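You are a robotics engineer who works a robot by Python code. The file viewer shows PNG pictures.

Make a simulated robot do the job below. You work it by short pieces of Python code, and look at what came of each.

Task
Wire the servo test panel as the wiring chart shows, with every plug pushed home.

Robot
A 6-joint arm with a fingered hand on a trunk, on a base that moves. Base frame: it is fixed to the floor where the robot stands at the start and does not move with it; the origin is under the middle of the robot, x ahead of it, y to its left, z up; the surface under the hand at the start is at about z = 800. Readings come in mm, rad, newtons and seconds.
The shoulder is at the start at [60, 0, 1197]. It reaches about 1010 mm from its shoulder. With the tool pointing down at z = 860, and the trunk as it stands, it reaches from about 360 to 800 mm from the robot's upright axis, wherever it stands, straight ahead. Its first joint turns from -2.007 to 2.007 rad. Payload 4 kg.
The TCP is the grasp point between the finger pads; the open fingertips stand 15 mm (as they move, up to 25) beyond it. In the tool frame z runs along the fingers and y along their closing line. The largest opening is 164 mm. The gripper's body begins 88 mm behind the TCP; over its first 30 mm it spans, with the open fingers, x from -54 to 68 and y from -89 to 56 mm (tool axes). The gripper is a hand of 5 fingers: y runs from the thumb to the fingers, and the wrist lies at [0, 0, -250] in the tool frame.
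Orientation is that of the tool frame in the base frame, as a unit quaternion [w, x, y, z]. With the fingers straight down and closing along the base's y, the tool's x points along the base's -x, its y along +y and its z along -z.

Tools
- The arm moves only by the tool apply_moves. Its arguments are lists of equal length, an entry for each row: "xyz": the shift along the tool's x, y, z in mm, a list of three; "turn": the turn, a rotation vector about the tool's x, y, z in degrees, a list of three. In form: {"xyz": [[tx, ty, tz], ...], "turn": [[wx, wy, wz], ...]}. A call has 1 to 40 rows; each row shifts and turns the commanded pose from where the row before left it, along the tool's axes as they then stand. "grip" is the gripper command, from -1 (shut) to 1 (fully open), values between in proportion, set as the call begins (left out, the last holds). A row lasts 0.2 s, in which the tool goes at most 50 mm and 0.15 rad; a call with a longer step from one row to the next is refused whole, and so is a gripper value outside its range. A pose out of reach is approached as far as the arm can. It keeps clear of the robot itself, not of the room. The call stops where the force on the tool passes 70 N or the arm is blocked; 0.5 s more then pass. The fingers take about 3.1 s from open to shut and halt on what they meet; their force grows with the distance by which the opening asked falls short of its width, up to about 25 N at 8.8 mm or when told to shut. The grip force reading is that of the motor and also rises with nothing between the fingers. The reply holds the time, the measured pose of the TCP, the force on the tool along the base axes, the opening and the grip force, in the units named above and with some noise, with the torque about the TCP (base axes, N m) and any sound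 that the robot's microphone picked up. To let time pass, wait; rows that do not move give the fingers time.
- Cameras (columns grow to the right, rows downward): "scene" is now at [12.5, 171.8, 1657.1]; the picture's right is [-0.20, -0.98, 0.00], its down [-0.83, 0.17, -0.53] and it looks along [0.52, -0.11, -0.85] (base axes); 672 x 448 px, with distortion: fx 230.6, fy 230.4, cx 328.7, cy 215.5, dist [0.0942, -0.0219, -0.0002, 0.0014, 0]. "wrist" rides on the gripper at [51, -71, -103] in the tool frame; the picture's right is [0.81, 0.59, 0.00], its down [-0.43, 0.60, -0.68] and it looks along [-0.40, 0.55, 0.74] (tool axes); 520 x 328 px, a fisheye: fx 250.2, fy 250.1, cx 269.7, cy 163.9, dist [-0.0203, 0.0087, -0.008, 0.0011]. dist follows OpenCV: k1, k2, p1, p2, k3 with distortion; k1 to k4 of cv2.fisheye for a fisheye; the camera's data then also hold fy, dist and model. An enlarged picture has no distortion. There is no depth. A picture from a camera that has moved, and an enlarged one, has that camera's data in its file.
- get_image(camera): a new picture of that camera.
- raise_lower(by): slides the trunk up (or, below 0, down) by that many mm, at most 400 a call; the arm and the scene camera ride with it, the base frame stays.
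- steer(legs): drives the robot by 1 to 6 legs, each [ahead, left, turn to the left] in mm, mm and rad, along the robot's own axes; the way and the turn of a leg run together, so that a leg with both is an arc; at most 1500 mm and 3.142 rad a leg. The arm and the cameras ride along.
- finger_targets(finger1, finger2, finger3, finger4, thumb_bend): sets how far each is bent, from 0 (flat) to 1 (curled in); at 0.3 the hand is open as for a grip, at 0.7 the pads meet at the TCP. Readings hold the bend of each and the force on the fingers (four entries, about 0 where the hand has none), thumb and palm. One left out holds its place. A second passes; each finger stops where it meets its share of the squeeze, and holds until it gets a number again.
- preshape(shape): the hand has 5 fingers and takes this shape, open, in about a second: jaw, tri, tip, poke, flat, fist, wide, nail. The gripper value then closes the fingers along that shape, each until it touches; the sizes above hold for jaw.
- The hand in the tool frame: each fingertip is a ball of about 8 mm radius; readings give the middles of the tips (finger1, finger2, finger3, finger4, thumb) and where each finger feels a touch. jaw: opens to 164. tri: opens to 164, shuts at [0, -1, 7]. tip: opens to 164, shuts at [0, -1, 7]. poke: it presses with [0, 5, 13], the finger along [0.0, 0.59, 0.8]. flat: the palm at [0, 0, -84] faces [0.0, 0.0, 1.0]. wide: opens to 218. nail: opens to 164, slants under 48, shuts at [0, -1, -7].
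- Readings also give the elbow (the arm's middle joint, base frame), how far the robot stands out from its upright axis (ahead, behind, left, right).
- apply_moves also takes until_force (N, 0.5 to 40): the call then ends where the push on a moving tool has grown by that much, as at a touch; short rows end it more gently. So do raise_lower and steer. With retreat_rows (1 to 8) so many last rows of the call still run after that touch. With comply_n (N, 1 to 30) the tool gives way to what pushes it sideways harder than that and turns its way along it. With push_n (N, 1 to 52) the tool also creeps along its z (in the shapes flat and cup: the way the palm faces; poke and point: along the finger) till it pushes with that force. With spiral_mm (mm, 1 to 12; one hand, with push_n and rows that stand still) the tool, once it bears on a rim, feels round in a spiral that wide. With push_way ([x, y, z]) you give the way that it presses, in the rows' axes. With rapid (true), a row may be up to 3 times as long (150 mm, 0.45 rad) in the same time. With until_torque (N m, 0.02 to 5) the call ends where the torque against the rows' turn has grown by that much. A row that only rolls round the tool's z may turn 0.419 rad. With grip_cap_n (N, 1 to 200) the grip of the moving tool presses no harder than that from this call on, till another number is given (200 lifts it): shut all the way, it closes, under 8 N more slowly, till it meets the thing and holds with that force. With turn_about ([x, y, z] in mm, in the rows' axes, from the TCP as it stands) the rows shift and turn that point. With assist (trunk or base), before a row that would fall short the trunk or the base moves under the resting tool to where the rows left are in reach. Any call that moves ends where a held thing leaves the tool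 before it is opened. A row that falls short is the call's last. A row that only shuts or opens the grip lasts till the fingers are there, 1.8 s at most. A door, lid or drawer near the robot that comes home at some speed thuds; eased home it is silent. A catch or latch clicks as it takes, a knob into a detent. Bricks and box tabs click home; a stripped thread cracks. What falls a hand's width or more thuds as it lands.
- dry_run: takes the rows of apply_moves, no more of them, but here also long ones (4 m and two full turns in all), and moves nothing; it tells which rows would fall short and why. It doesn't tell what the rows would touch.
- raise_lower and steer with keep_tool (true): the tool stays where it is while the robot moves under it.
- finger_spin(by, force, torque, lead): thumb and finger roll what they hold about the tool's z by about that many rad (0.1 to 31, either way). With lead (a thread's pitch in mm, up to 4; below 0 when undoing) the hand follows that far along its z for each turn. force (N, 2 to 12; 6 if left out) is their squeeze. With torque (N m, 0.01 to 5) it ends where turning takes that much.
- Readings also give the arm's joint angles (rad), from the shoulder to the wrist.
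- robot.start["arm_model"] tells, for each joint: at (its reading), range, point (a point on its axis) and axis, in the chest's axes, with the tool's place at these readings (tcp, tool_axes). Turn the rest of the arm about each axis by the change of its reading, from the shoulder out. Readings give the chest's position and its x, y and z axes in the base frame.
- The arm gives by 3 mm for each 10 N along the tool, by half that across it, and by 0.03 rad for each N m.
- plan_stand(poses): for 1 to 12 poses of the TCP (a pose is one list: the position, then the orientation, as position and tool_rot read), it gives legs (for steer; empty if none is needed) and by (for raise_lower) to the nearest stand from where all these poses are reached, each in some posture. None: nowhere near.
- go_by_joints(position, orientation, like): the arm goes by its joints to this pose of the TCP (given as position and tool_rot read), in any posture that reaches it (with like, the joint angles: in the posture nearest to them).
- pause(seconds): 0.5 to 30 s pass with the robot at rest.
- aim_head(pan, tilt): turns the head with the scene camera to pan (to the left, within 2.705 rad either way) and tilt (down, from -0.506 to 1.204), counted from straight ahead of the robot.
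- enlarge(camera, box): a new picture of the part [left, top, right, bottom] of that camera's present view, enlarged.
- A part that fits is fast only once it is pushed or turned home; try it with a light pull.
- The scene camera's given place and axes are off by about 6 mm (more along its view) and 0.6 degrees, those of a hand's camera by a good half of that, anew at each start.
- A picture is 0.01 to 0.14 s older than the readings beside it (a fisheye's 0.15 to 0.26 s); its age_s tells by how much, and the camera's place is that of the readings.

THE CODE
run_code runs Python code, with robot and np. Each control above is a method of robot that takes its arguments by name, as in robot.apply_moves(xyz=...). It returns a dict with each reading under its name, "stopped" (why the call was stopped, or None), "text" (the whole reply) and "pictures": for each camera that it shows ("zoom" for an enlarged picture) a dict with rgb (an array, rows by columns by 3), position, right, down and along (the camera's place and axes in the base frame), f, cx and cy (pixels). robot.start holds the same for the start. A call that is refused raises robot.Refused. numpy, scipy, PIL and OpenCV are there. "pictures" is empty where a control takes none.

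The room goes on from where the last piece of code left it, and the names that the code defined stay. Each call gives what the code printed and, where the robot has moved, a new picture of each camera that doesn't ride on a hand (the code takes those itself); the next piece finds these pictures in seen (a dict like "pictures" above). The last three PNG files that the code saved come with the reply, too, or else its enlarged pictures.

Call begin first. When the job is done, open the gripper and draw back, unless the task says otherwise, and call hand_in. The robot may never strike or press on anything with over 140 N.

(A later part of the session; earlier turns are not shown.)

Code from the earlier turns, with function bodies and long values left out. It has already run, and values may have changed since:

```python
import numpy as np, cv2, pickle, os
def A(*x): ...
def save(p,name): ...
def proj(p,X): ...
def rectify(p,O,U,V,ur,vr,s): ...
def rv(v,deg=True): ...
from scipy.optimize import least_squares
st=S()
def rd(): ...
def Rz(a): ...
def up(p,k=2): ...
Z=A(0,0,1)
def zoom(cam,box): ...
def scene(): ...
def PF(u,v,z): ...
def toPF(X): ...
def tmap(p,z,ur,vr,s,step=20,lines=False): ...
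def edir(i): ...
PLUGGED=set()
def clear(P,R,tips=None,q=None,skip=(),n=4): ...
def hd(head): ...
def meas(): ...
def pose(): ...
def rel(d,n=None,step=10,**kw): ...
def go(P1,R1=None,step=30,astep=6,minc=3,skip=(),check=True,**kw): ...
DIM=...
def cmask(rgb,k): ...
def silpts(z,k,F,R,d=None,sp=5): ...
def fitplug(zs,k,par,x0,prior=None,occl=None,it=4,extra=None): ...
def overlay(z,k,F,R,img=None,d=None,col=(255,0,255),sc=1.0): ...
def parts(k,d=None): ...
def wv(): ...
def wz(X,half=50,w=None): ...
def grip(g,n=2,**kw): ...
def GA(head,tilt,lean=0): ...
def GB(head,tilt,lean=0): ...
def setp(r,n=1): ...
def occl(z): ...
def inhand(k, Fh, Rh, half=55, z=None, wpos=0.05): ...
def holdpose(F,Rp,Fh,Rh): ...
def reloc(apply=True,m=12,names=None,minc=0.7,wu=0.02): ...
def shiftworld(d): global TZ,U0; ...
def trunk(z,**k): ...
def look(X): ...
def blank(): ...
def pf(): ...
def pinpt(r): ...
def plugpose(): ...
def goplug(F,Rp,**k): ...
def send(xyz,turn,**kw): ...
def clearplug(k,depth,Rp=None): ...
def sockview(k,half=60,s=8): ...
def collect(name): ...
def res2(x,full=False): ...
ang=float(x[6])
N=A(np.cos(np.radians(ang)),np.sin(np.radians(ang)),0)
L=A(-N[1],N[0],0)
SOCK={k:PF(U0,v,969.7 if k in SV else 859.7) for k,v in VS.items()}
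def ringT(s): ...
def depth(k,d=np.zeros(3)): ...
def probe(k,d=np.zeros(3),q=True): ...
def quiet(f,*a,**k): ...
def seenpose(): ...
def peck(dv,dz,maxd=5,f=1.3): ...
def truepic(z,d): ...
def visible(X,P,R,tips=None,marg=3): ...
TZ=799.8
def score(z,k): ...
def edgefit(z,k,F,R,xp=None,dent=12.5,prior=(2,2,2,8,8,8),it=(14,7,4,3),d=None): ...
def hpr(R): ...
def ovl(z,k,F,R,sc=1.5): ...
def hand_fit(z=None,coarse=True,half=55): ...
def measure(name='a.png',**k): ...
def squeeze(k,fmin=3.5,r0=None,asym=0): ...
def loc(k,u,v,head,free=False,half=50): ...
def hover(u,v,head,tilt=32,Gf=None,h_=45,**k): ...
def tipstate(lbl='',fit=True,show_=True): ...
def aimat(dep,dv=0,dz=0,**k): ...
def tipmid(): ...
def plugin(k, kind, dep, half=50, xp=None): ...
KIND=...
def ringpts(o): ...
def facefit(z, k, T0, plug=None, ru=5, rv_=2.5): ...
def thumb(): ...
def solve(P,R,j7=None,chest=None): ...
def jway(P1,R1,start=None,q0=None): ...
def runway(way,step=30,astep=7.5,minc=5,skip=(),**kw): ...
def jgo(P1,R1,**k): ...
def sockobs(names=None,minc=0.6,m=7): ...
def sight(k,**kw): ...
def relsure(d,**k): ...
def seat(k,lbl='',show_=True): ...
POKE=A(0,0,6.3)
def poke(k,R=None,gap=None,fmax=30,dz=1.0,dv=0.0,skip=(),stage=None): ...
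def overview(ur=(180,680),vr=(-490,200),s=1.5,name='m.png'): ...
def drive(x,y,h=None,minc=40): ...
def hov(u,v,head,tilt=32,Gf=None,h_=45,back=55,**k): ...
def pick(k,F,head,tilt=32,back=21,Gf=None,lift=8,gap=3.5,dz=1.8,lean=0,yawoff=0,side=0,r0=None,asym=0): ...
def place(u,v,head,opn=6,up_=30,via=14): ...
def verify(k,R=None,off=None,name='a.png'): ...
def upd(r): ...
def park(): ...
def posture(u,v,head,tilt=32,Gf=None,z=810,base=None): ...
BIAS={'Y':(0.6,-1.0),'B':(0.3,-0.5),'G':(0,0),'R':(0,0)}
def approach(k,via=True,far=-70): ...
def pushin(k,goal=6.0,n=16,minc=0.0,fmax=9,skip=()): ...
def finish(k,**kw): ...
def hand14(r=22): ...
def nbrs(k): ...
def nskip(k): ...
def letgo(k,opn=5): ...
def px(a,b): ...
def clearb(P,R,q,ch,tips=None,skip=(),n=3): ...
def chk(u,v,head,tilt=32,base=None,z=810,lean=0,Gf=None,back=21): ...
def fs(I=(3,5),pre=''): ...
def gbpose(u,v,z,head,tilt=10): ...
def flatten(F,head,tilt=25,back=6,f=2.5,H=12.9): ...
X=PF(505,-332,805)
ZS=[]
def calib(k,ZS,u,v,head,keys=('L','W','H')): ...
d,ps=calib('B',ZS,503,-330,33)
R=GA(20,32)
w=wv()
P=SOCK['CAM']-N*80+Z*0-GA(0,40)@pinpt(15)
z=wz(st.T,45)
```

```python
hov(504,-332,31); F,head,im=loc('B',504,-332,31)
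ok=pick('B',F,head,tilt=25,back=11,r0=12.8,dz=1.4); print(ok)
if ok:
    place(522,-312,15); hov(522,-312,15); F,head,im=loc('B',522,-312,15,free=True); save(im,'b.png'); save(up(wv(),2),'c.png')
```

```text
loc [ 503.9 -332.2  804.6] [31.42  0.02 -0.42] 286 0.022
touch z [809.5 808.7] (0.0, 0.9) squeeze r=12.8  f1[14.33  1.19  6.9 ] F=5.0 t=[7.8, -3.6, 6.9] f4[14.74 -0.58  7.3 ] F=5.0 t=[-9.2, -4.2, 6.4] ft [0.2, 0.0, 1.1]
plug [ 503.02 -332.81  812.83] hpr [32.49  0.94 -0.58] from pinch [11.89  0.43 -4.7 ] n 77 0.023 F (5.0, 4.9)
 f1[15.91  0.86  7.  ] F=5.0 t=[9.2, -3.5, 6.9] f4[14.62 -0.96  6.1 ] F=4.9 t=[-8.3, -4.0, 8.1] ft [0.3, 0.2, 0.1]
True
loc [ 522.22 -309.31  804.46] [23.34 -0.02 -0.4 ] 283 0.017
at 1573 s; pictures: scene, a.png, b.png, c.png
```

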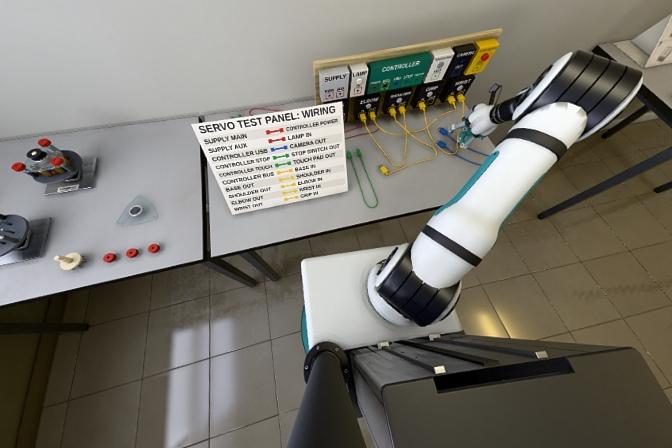

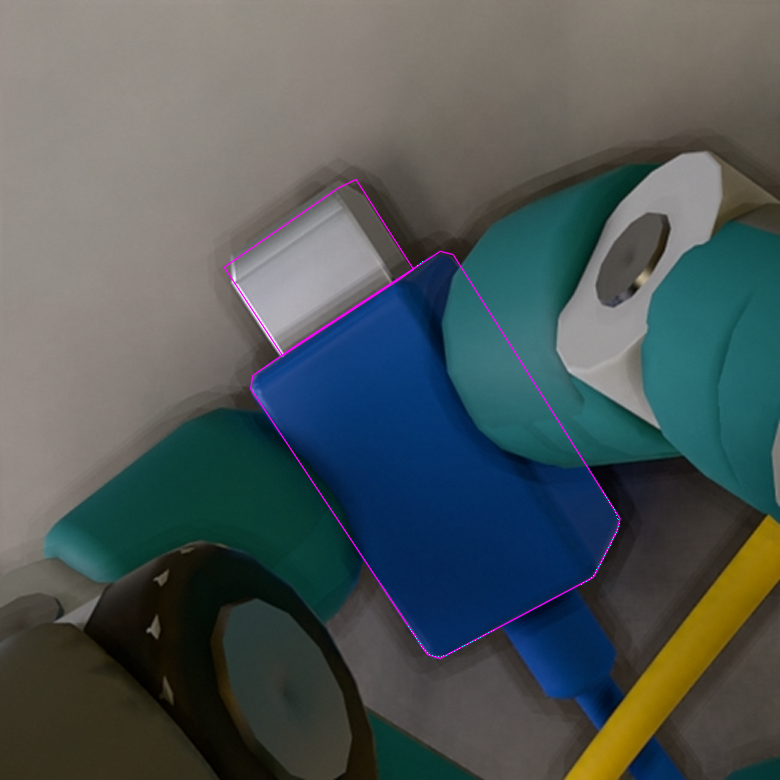

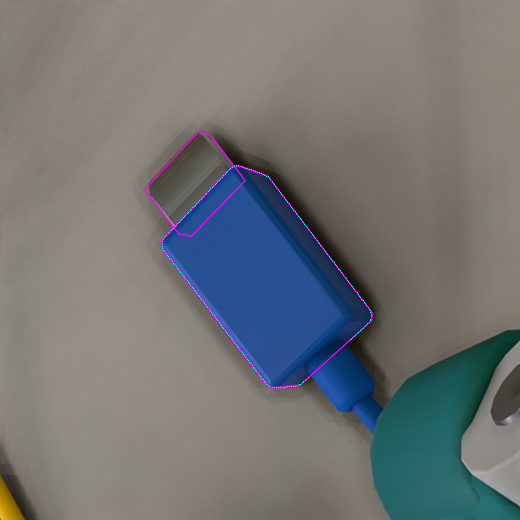

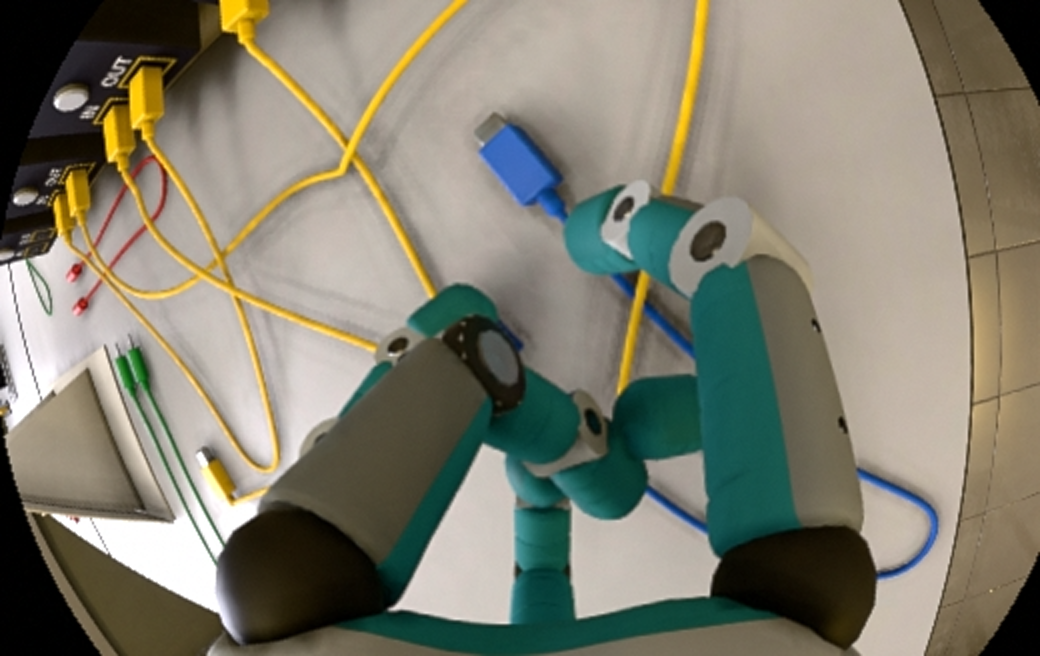

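```python
GT={'Y':4,'B':2.0,'G':1.5,'R':2.5}
src=open('lib20.py').read().replace("(g[ii,j]>4)","(g[ii,j]>GT[k])"); open('lib20.py','w').write(src); exec(src)
BIAS['B']=(0.6,-0.8)
k='CAM'; ok=pick('B',F,head,r0=12.3,back=22,tilt=34,dz=1.3); print(ok); print(st.inf['sd']); print(clearplug(k,6)); print(clearplug(k,0))
```

```text
touch z [809.6 809.9] (1.1, 2.0) squeeze r=12.3  f1[13.93  1.79  7.7 ] F=8.1 t=[9.0, -3.0, 9.2] f4[14.05 -1.1   7.8 ] F=8.1 t=[-8.9, -2.3, 8.8] ft [0.2, 1.3, 3.1]
plug [ 519.61 -310.3   811.48] hpr [23.89  0.04  1.3 ] from pinch [20.41  0.19 -5.23] n 150 0.012 F (6.9, 7.0)
 f1[13.93  1.79  7.7 ] F=6.9 t=[9.7, -3.3, 8.3] f4[14.05 -1.1   7.8 ] F=7.0 t=[-7.8, -3.2, 8.6] ft [0.2, 0.3, -0.2]
True
[0.05 0.08 0.19 0.49 0.42 0.23]
(0.59, 0.0, [(4.6, 'cam', 'f5l0'), (13.2, 'upper', 'f5l0'), (22.3, 'stop', 'f1l0'), (27.4, 'tp', 'f4l0')])
(0.59, 0.0, [(10.0, 'cam', 'f5l0'), (19.2, 'upper', 'f5l0'), (26.9, 'stop', 'f1l0'), (32.4, 'tp', 'f4l0')])
at 1584 s; pictures: scene, a.png
```

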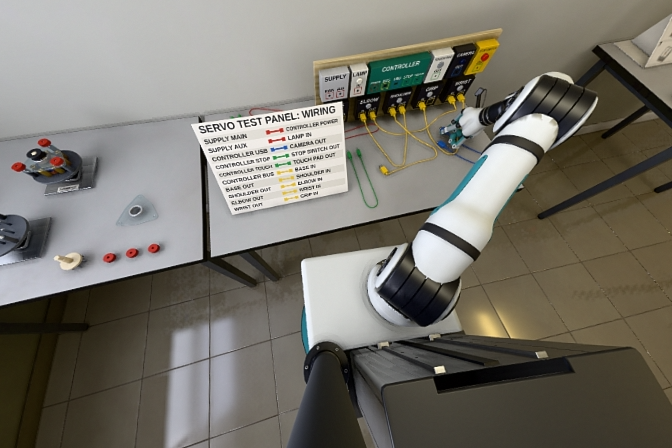

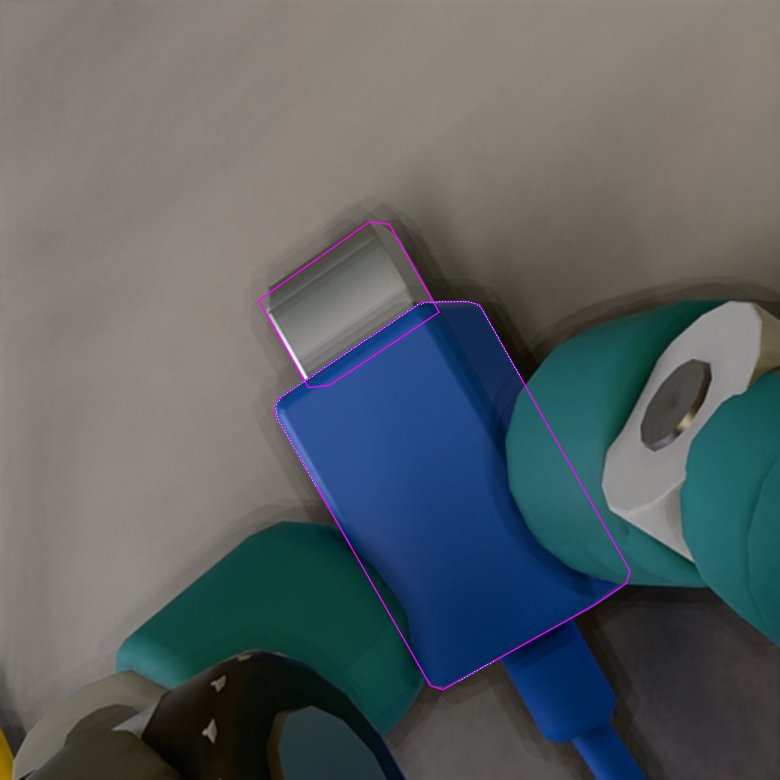

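```python
approach(k); print(st.inf); save(ovl(st.z,'B',*plugpose()),'a.png'); sc=scene(); uv=proj(sc,PF(500,-330,880)); save(zoom('scene',[uv[0]-50,uv[1]-40,uv[0]+50,uv[1]+40])['rgb'],'b.png')
```

```text
sight [ 0.58 -0.27  0.01] rms 0.00 TP
at -3 gap 11.7 tip [-3.22 -0.09 -0.73] hpr [ 0.07 -0.58  0.83] pinch [19.85  0.18 -4.52] F [-0.03 -0.3  -0.19] (7.1, 7.0) face q25 0.1 0.2
{'n': 111, 'rms': 0.022, 'sd': array([0.05, 0.04, 0.23, 0.8 , 0.49, 0.24]), 'x': array([ -0.85,  -1.3 ,  -1.22, -20.77,  11.63,   1.13])}
at 1591 s; pictures: scene, a.png, b.png
```

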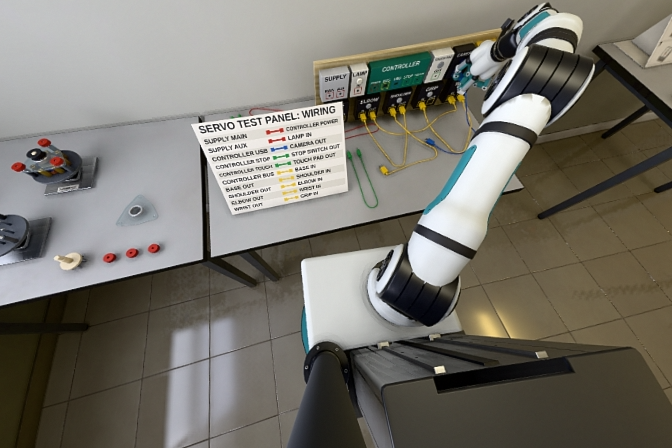

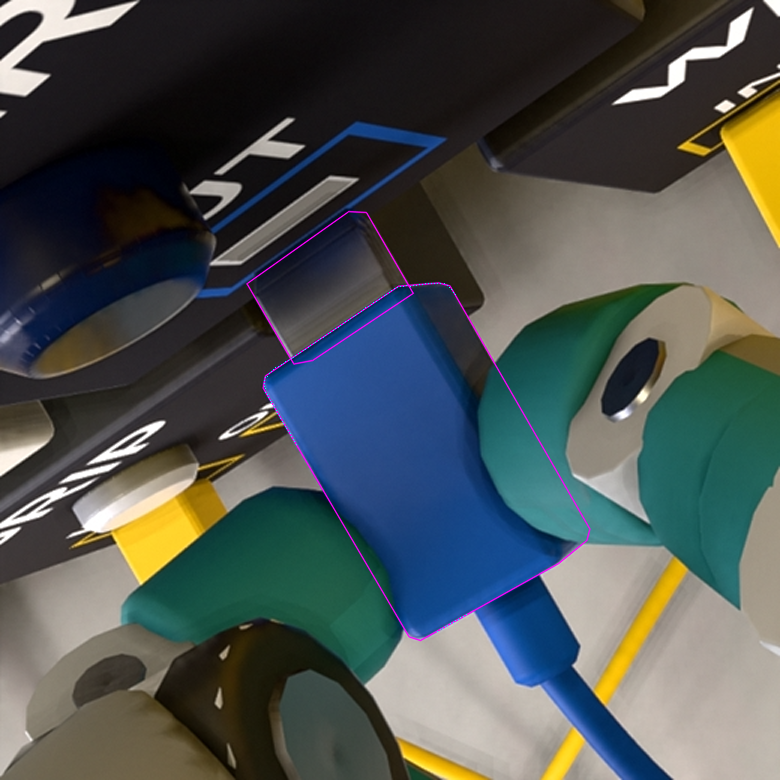

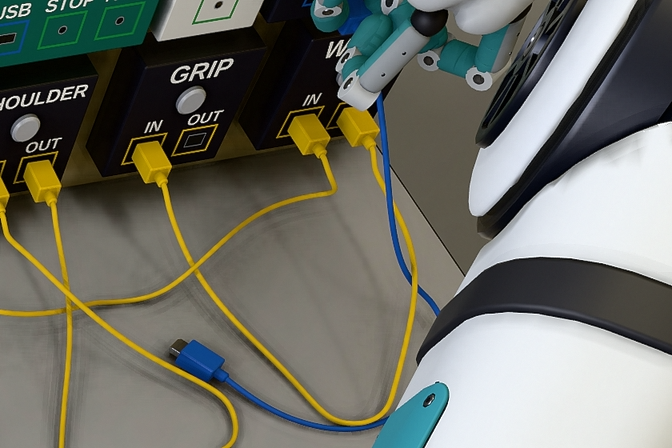

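```python
def hand_fit(z=None,coarse=None,half=55):
    P,R=pose(); F0=P+R@st.Fh; R0=R@st.Rh; k=st.k
    if z is None: z=wz(F0-R0[:,0]*8,half)
    tips=st.r['fingertips']; pin=P+R@((A(tips[0])+A(tips[3]))/2); out=[]
    for c in ((False,True) if coarse is None else (coarse,)):
        F,Rp_=F0,R0
        if c:
            par=lambda x:(F0+R0@x[:3],R0@rv(x[3:6]),None)
            o=fitplug([z],k,par,np.zeros(6),lambda x:np.r_[x[:3]*0.1,x[3:]*0.02],occl,it=3); F,Rp_,_=par(o[0])
        F,Rp_,inf=edgefit(z,k,F,Rp_,(pin-F)@Rp_[:,0],prior=(4,4,4,12,12,12)); out.append((inf['n']*(inf['rms']<0.08),len(out),F,Rp_,inf,z['pts']))
        if inf['n']>=90 and inf['rms']<0.05 and np.abs(inf['x'][:3]).max()<1.5: break
    _,_,F,Rp_,inf,z['pts']=max(out,key=lambda t:t[:2]); st.z=z; st.inf=inf
    if inf['n']>=50 and inf['rms']<0.12: st.Fh=R.T@(F-P); st.Rh=R.T@Rp_
    else: print('BAD FIT',inf['n'],inf['rms']); F,Rp_=F0,R0
    st.rel=Rp_.T@(F-pin)
    return F,Rp_
res_=pushin(k,goal=2.0,fmax=5.2); save(ovl(st.z,'B',*plugpose()),'a.png')
```

```text
gap 10.6 tip[-0.07 -0.75] hpr[ 0.2 -0.7  0.9] x19.9 z-4.6 F[ 0.3 -0.1 -0.2] 
gap 9.1 tip[-0.02 -0.93] hpr[ 0.1 -0.3  1.1] x20.5 z-5.2 F[ 0.  -0.1 -0.3] 
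gap 8.3 tip[ 0.66 -0.95] hpr[-1.5 -0.5  2. ] x19.9 z-5.3 F[-1.4 -0.2  0.1] 
gap 7.7 tip[ 0.48 -0.95] hpr[-1.  -1.   2.1] x20.7 z-4.6 F[-2.4  0.1  0. ] 
gap 7.3 tip[ 0.64 -0.66] hpr[-0.7 -1.6  1.9] x20.3 z-4.5 F[-2.9 -0.4  0.5] 
gap 6.9 tip[ 0.5  -0.86] hpr[-0.3 -1.3  2. ] x20.1 z-4.3 F[-3.2  0.3  0.4] (2.9, 'cam', 'f5l0')
gap 6.2 tip[ 0.91 -1.53] hpr[0.2 0.3 2.4] x19.6 z-4.7 F[-5.2 -0.3  0.3] (1.8, 'cam', 'f5l0')
gap 5.7 tip[ 0.72 -0.63] hpr[ 0.5 -1.8  1.7] x19.0 z-4.7 F[-6.   0.4  1.1] (0.5, 'cam', 'f5l0')
force 8
at 1601 s; pictures: scene, a.png
```

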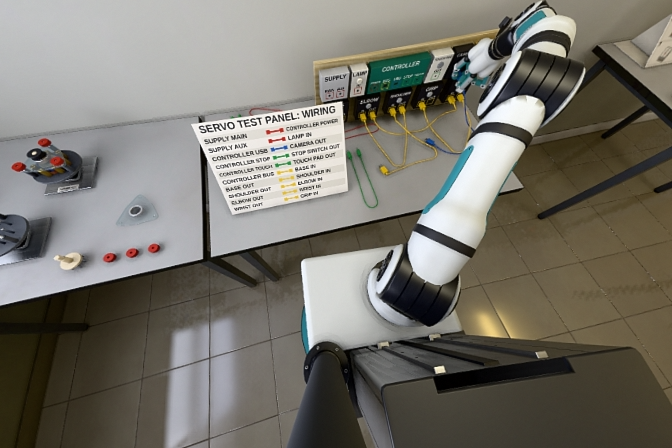

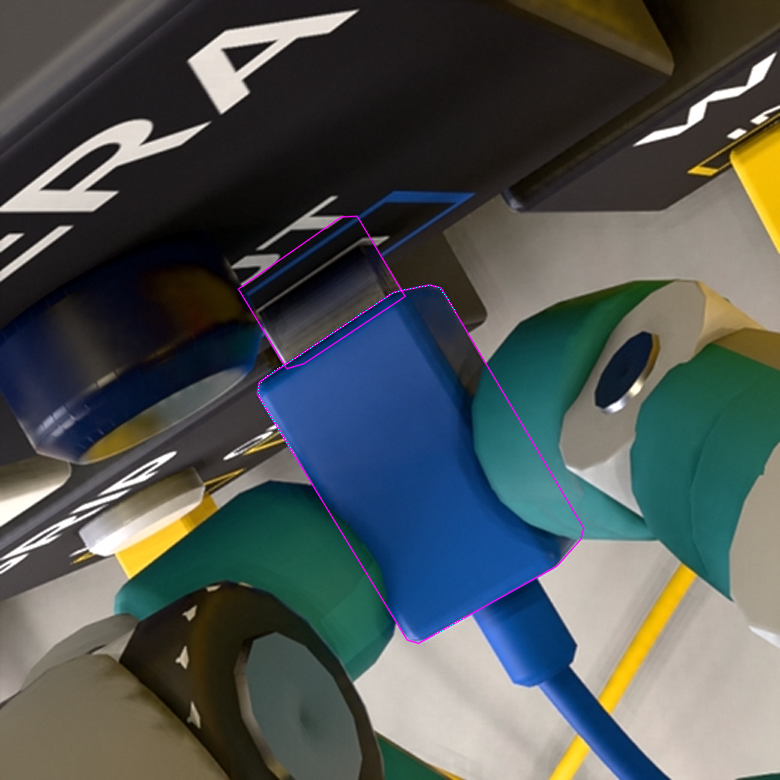

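```python
print(clear(*meas()))
for i in range(4):
    rel(-N*1.5,n=2,filt=0); rd(); seat(k,f'back{i}')
    if toPF(st.r['mean force'])[0]>0.7: break
```

```text
[(2.9, 'cam', 'f5l0'), (11.4, 'upper', 'f5l0'), (21.7, 'stop', 'f1l0'), (26.6, 'tp', 'f4l0')]
back0 gap 5.5 tip [ 2.97  0.74 -0.9 ] hpr [-0.07 -1.03  2.05] pinch [19.37 -0.52 -4.62] F [-4.32  0.15  0.75] (7.8, 7.9) face q13 1.1 0.6
back1 gap 5.5 tip [ 3.    0.62 -0.74] hpr [-0.52 -1.14  2.11] pinch [19.69 -0.7  -4.64] F [-3.08 -0.23  0.78] (8.0, 7.9) face q14 0.1 0.5
back2 gap 5.6 tip [ 2.93  0.74 -0.48] hpr [-1.22 -1.27  2.14] pinch [19.6  -0.16 -4.35] F [-1.2  -0.04  0.68] (8.2, 7.7) face q15 -0.3 0.0
back3 gap 5.6 tip [ 2.85  0.44 -0.28] hpr [-1.55 -0.71  2.37] pinch [20.52 -0.09 -3.96] F [ 1.44 -0.2   0.  ] (7.7, 7.5) face q16 -0.2 0.1
at 1605 s; pictures: scene, 3694_zoom.png, 3699_zoom.png, 3704_zoom.png
```

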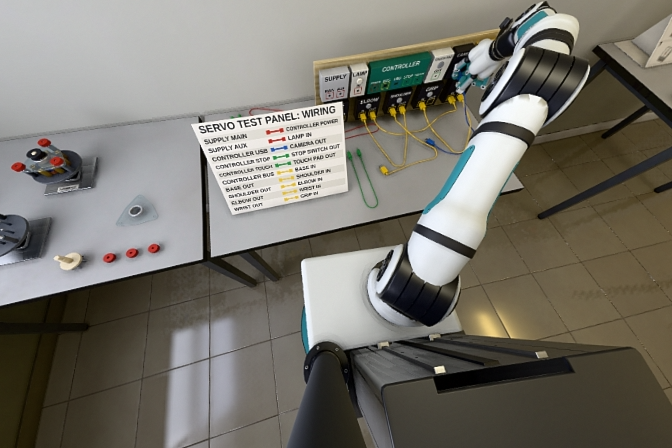

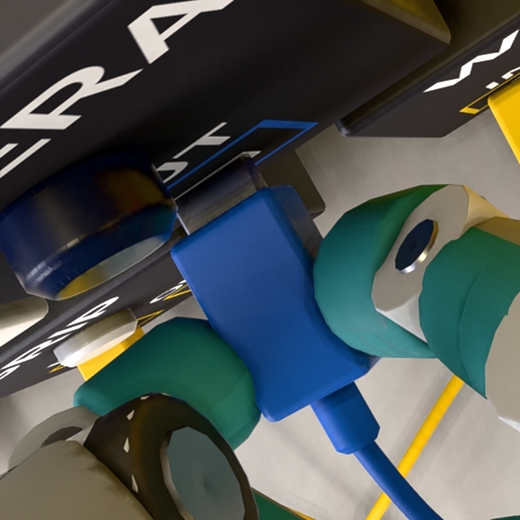

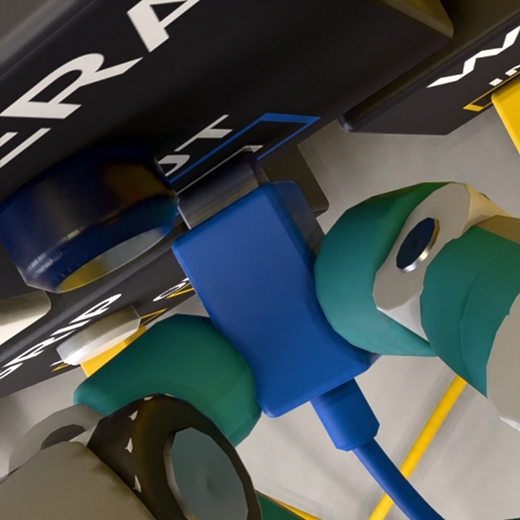

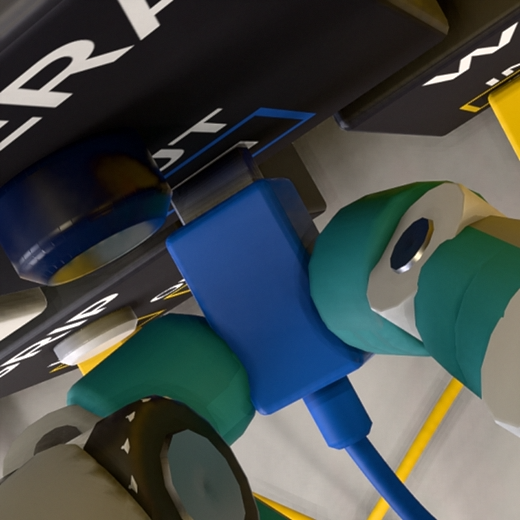

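```python
PT=[edir(i)*27+Z*-31 for i in (1,2,3,4)]+[POKE]
def pokeclear(k,R,base=None,n=2):
    ch=A(st.r['chest position']) if base is None else A(base); P=SOCK[k]-N*(DIM[KIND[k]]['L']+6)+Z*1-R@POKE; m,q=solve(P,R,chest=ch)
    return round(m,2),clearb(P,R,q,ch,PT,('plug'+k,),n),(None if q is None else np.round(q,2))
for kk in ('CAM','USB','SS','TP'):
    for t in (48,56): print(kk,t,pokeclear(kk,GB(0,t)))
k='CAM'; im=letgo(k); save(im,'a.png'); print(st.gap)
```

```text
CAM 48 (0.72, [(14.1, 'cam', 'f2l1'), (17.8, 'upper', 'f2l1')], array([ 0.72,  0.85,  0.  ,  1.22,  1.01,  0.69, -1.5 ]))
CAM 56 (0.73, [(19.0, 'cam', 'f2l1'), (24.2, 'upper', 'f2l1')], array([ 0.75,  0.85,  0.  ,  1.3 ,  1.32,  0.69, -1.8 ]))
USB 48 (0.73, [(17.8, 'upper', 'f2l1'), (43.7, 'lower', 'f5l2')], array([ 0.42,  0.49,  0.  ,  1.83,  1.46,  0.37, -1.81]))
USB 56 (0.66, [(24.2, 'upper', 'f2l1'), (43.7, 'lower', 'f5l2')], array([ 0.44,  0.5 ,  0.  ,  1.91,  1.95,  0.46, -2.3 ]))
SS 48 (0.56, [(11.4, 'stop', 'f2l1'), (15.8, 'upper', 'f2l1')], array([ 0.8 ,  1.08,  0.  ,  0.81,  0.87,  0.85, -1.34]))
SS 56 (0.61, [(15.8, 'stop', 'f2l1'), (22.3, 'upper', 'f2l1')], array([ 0.82,  1.05,  0.  ,  0.93,  1.13,  0.81, -1.59]))
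TP 48 (0.85, [(15.8, 'upper', 'f2l1'), (17.2, 'tp', 'f2l1')], array([ 0.63,  0.7 ,  0.  ,  1.48,  1.14,  0.57, -1.6 ]))
TP 56 (0.82, [(22.3, 'upper', 'f2l1'), (22.5, 'tp', 'f2l1')], array([ 0.66,  0.71,  0.  ,  1.56,  1.5 ,  0.6 , -1.96]))
open (0.0, 0.0) in socket: front [-5.46  0.64 -1.25] hpr [-1.02 -1.5   0.89] 248 0.015
5.461016578227762
at 1609 s; pictures: scene, a.png
```

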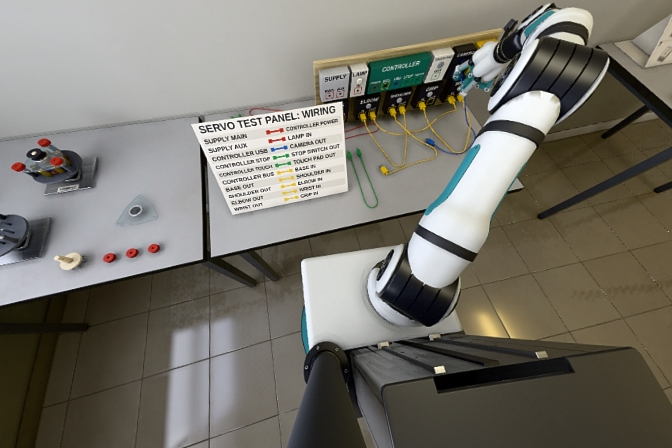

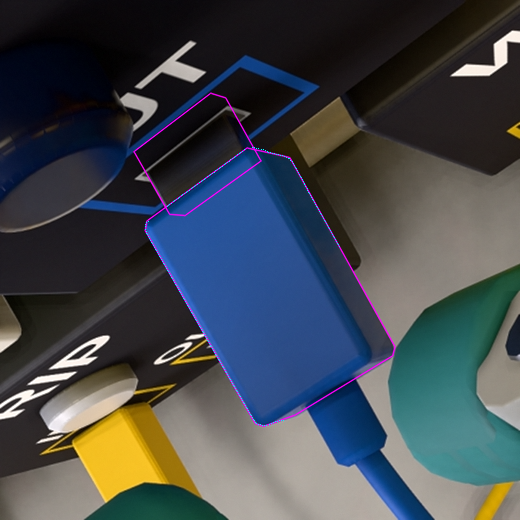

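```python
ok=poke(k,R=GB(0,52),dz=0.2,dv=0.4); hand14(22); print(verify(k,R=GA(0,36))); park(); overview(); print(PLUGGED)
```

```text
no sight
poke -53:0 -52:0 -49:2 -47:4 -47:7 -47:9 -42:10 end [-42.41   0.12   3.31] [-9.51  0.12  0.1 ] SNAP
sight [0.08 1.12 1.37] rms 0.06 STOP TOUCH TP
in socket: front [ 0.05  0.64 -1.39] hpr [-0.33 -6.36 -0.28] 285 0.023
-0.05028051320158858
{'WO', 'EO', 'CAM', 'EI', 'SO', 'GI', 'WI', 'SI'}
at 1654 s; pictures: scene, a.png, m.png
```

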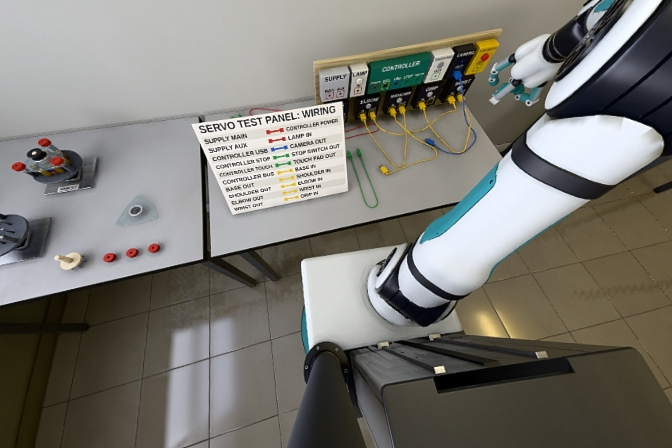

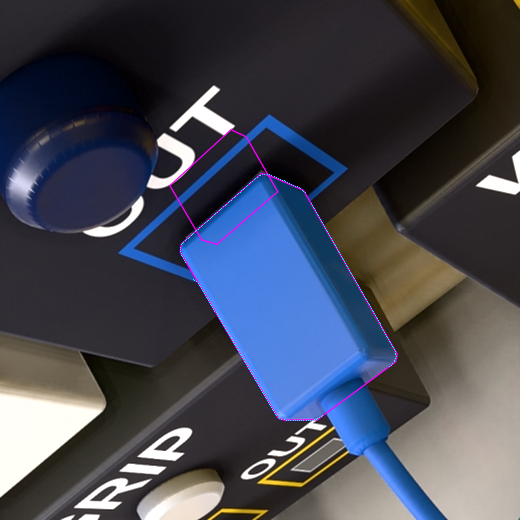

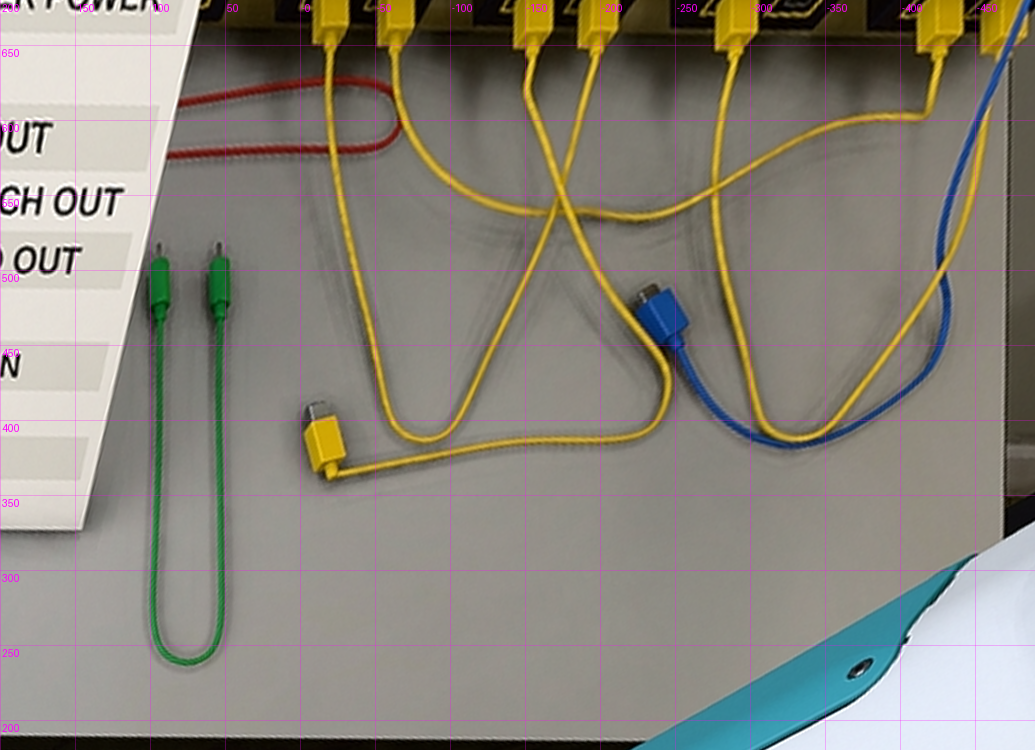

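```python
def topview(u,v,head=0,half=100,s=5,zz=806,h=130,name='a.png',tilt=32):
    R=GA(head,tilt); P=PF(u,v,TZ+h)-R@pinpt(15)-hd(head)*75+np.cross(Z,hd(head))*25; jgo(P,R); rd()
    z=wz(PF(u,v,zz),min(160,half*250/(h+120)*1.35)); save(tmap(z,zz,(u-half,u+half),(v-half,v+half),s,10,False),name); return z
z=topview(460,-235)
```

```text
at 1656 s; pictures: scene, a.png
```

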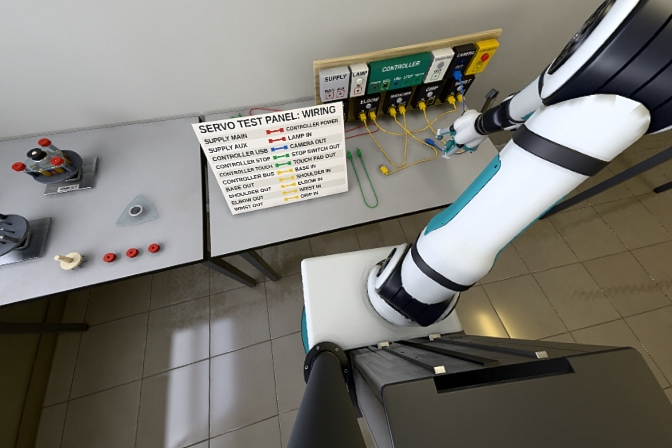

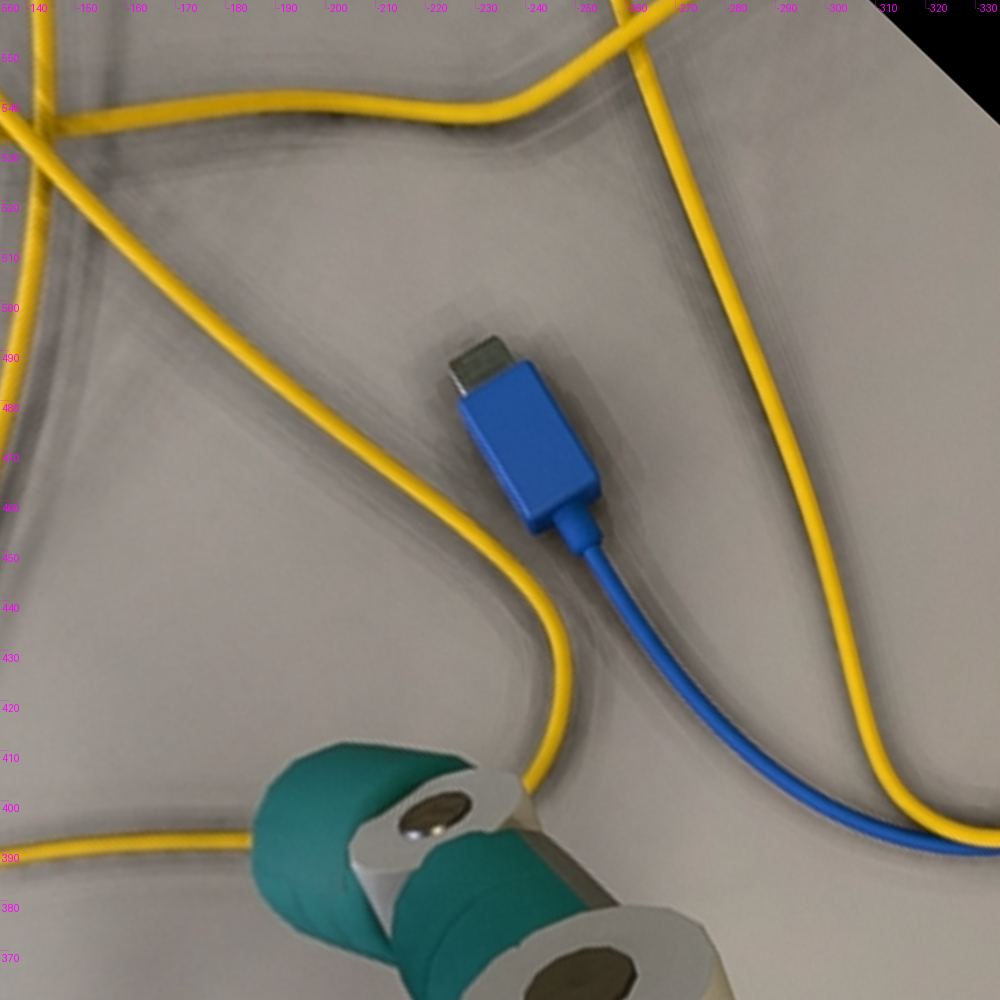

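```python
hov(485,-233,29); F,head,im=loc('B',485,-233,29,free=True); save(im,'b.png')
ok=pick('B',F,head,tilt=22,back=9,r0=12.8,dz=1.4); print(ok)
if ok:
    place(508,-240,10); hov(508,-240,10); F,head,im=loc('B',508,-240,10,free=True); save(im,'b.png'); save(up(wv(),2),'c.png')
```

```text
loc [ 482.57 -232.97  805.85] [30.9   0.23 -0.6 ] 285 0.024
touch z [809.1 810.2] (0.8, 0.0) squeeze r=12.8  f1[14.97  1.18  7.2 ] F=5.5 t=[7.9, -2.8, 6.4] f4[15.38 -1.21  7.2 ] F=5.2 t=[-9.3, -3.3, 6.6] ft [0.6, 0.5, 0.0]
plug [ 478.41 -234.37  813.53] hpr [30.89  1.2   1.95] from pinch [ 4.23  0.48 -4.24] n 133 0.024 F (5.0, 5.0)
 f1[14.97  1.18  7.2 ] F=5.0 t=[8.2, -3.0, 7.2] f4[15.38 -1.21  7.2 ] F=5.0 t=[-8.6, -3.6, 7.9] ft [0.6, 0.0, 0.0]
True
loc [ 510.36 -234.15  804.92] [18.46 -0.16 -0.4 ] 281 0.019
at 1673 s; pictures: scene, a.png, b.png, c.png
```

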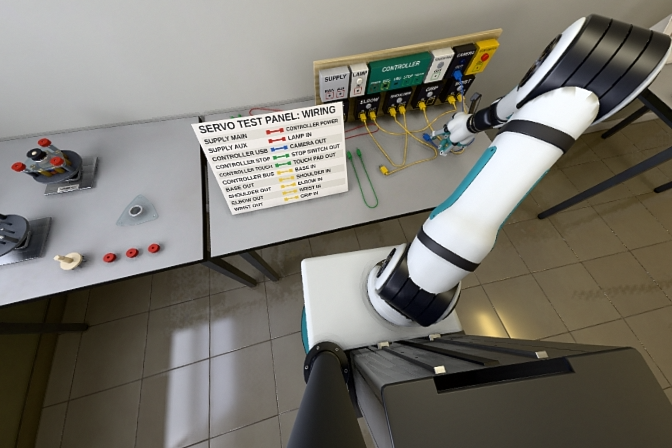

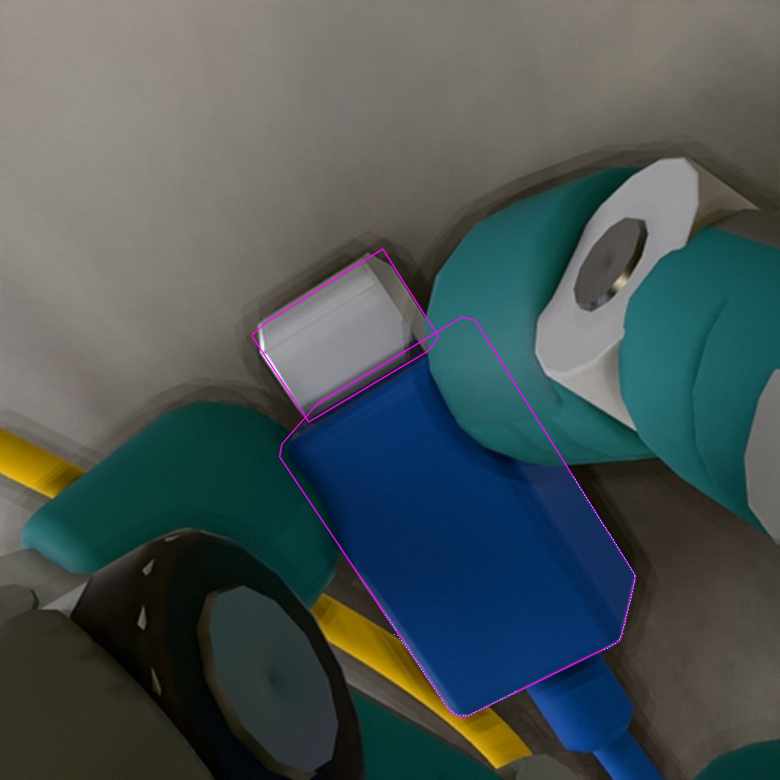

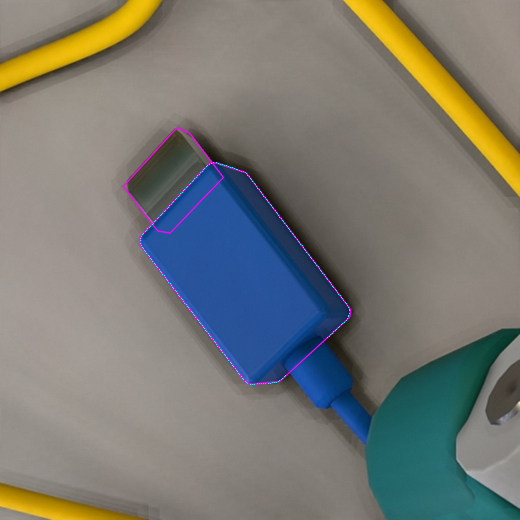

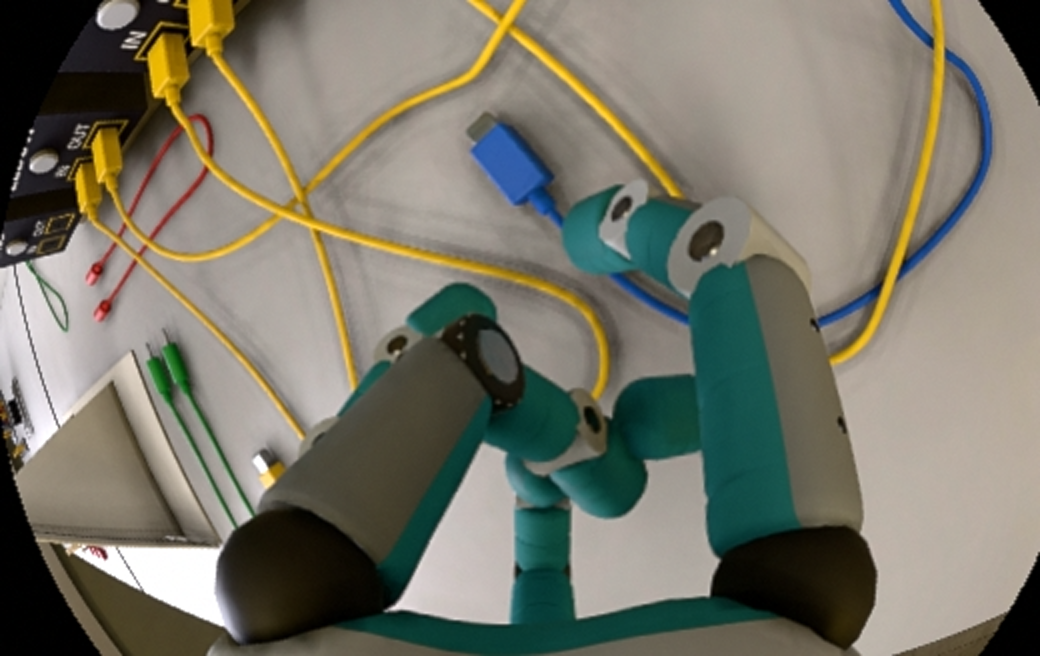

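```python
k='USB'; ok=pick('B',F,head,r0=12.3,back=22,tilt=33,dz=1.2); print(ok); print(clearplug(k,4))
if ok:
    approach(k); save(ovl(st.z,'B',*plugpose()),'a.png'); sc=scene(); uv=proj(sc,PF(500,-250,880)); save(zoom('scene',[uv[0]-60,uv[1]-45,uv[0]+60,uv[1]+45])['rgb'],'b.png')
```

```text
touch z [809.6 809.7] (1.1, 1.1) squeeze r=12.3  f1[14.83  0.3   9.3 ] F=8.1 t=[9.3, -4.3, 9.3] f4[14.23 -0.52  8.6 ] F=7.5 t=[-8.3, -3.9, 8.4] ft [-1.0, -0.1, 2.7]
plug [ 508.41 -233.95  812.08] hpr [19.89 -0.25  1.28] from pinch [20.81  0.44 -4.  ] n 160 0.014 F (7.0, 7.1)
 f1[14.83  0.3   9.3 ] F=7.0 t=[8.3, -3.8, 8.0] f4[14.23 -0.52  8.6 ] F=7.1 t=[-7.9, -4.1, 8.2] ft [0.0, -0.5, -0.3]
True
(0.63, 0.0, [(15.9, 'upper', 'f5l0'), (41.0, 'lower', 'f4l2'), (47.9, 'board', 'f5l0'), (59.5, 'knob', 'f1l2')])
sight [ 1.37 -0.24  0.25] rms 0.04 POWER BUS
at -3 gap 10.8 tip [-2.28  1.12  0.34] hpr [ 0.22 -1.72 -0.52] pinch [20.86  0.82 -3.41] F [-0.06 -0.13 -0.87] (7.0, 6.7) face q27 -0.6 -0.1
at 1692 s; pictures: scene, a.png, b.png
```

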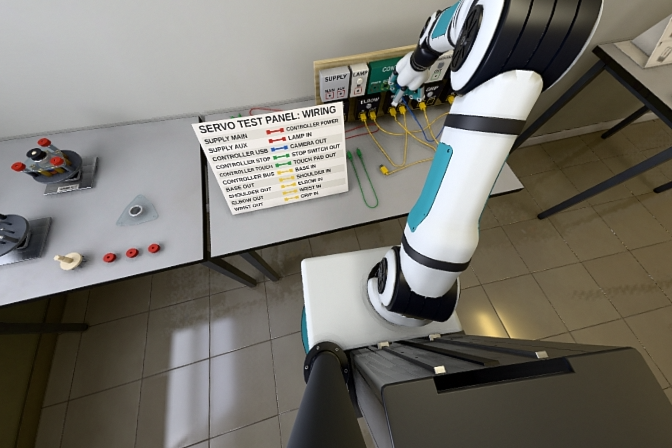

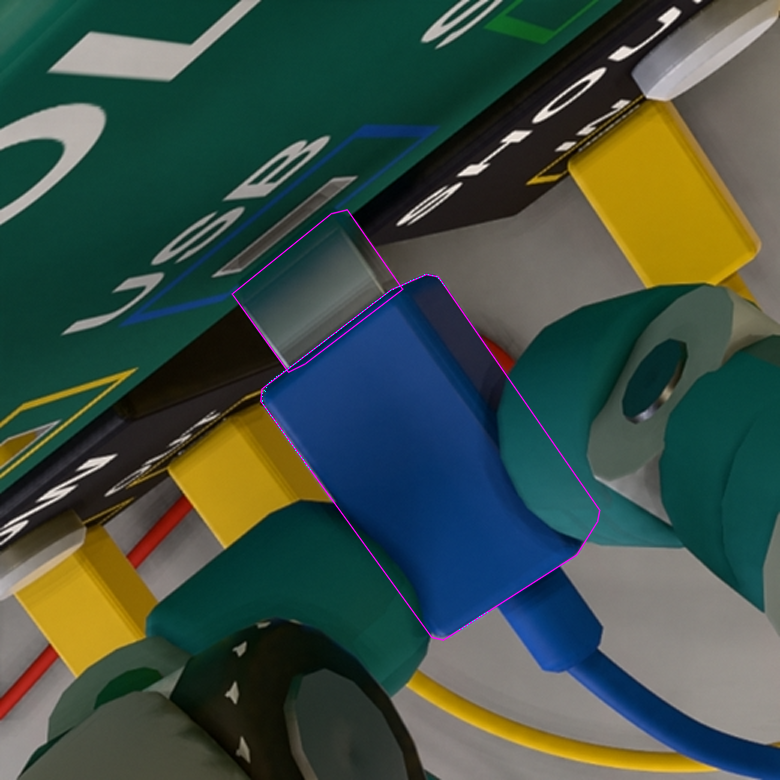

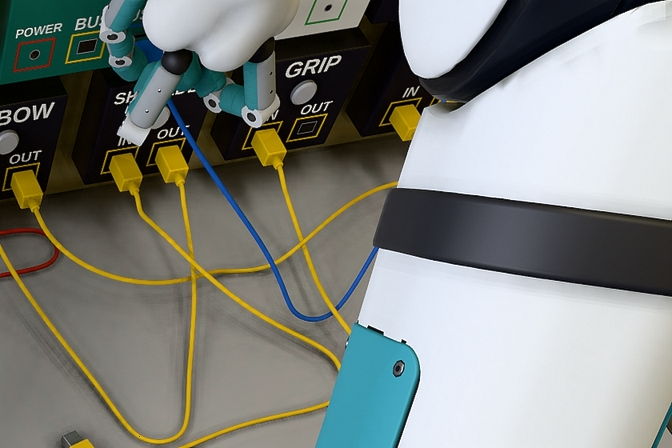

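```python
print(st.inf['n'],st.inf['sd']); aimat(-3,0.5,-0.6,step=3,minc=-3); rd(); seat(k,'re')
res_=pushin(k,goal=5.0,fmax=5.2); save(ovl(st.z,'B',*plugpose()),'a.png')
```

```text
117 [0.03 0.1  0.25 0.91 0.44 0.24]
re gap 10.5 tip [-2.01  0.56 -0.63] hpr [ 0.16 -0.76 -0.45] pinch [20.88  0.87 -3.32] F [-0.14 -0.2  -0.34] (7.0, 6.8) face q24 -0.7 0.1
gap 9.1 tip[ 1.26 -0.54] hpr[-0.1 -1.2  1. ] x20.9 z-3.5 F[-0.1 -0.2 -0.2] 
gap 8.4 tip[ 1.29 -0.69] hpr[ 0.2 -1.1  1. ] x21.3 z-4.1 F[-1.5 -0.   0.2] 
gap 7.6 tip[ 1.36 -0.98] hpr[ 0.9 -1.   1.3] x21.4 z-4.8 F[-2.9 -0.4  0.4] 
gap 7.4 tip[ 1.31 -0.76] hpr[ 1.  -1.1  1.6] x20.9 z-4.6 F[-2.7 -0.1 -0.2] 
gap 6.6 tip[ 1.61 -2.08] hpr[1.9 1.2 0.5] x20.3 z-4.3 F[-4.4  0.2  0.4] 
gap 6.5 tip[ 1.47 -1.71] hpr[ 2.1 -0.6  0.7] x20.0 z-4.3 F[-5.7 -0.7  0.5] 
force 6
at 1700 s; pictures: scene, a.png
```

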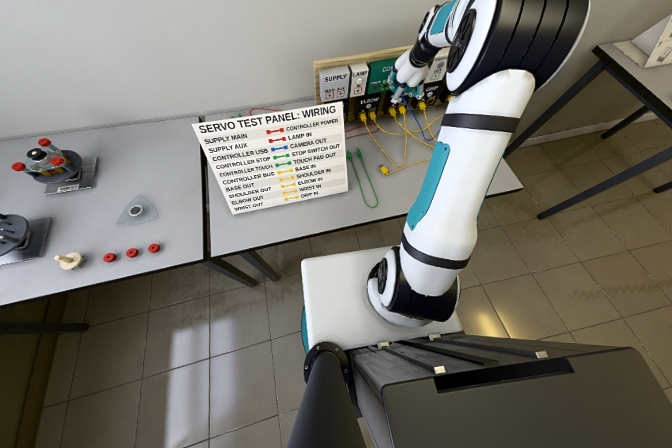

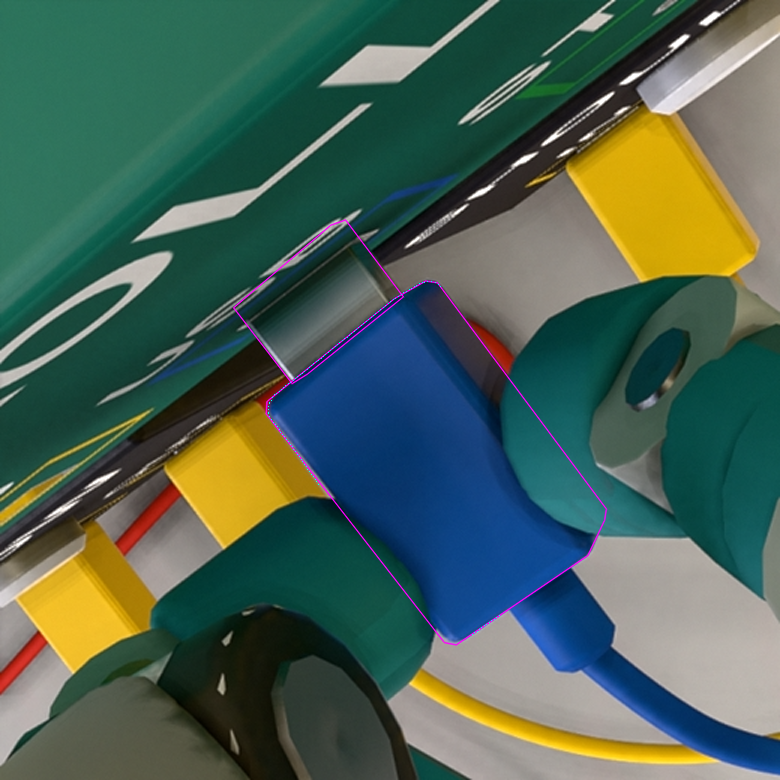

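```python
def holdtest(k,fpull=0.8):
    g0=st.gap; out=[]
    for i in range(8):
        rel(-N*1.4,n=2,filt=0); rd(); g,t,e=seat(k,show_=False); f=toPF(st.r['mean force'])[0]; out.append(f'{g:.1f}:{f:.1f}')
        if f>fpull or g>g0+1.2: break
    print('holdtest',' '.join(out)); return f>fpull and g<g0+1.0
for i in range(2):
    rel(N*1.3-Z*0.1+L*0.4,n=2,filt=0); rd(); seat(k,'more')
    if st.rel[0]<17.5 or st.gap<5.6: break
hok=holdtest(k); print(hok)
if hok: im=letgo(k); save(im,'a.png')
```

```text
more gap 5.5 tip [ 2.95  1.46 -2.07] hpr [ 2.35 -0.29 -0.09] pinch [21.    0.66 -4.29] F [-5.89 -0.49  0.62] (7.4, 7.2) face q11 0.1 0.5
holdtest 5.4:-4.1 5.4:-1.5 5.5:0.1 5.5:0.8
True
open (0.0, 0.0) in socket: front [-5.58 -0.44 -1.46] hpr [ 6.2  -8.73 -0.8 ] 269 0.025
at 1711 s; pictures: scene, a.png
```

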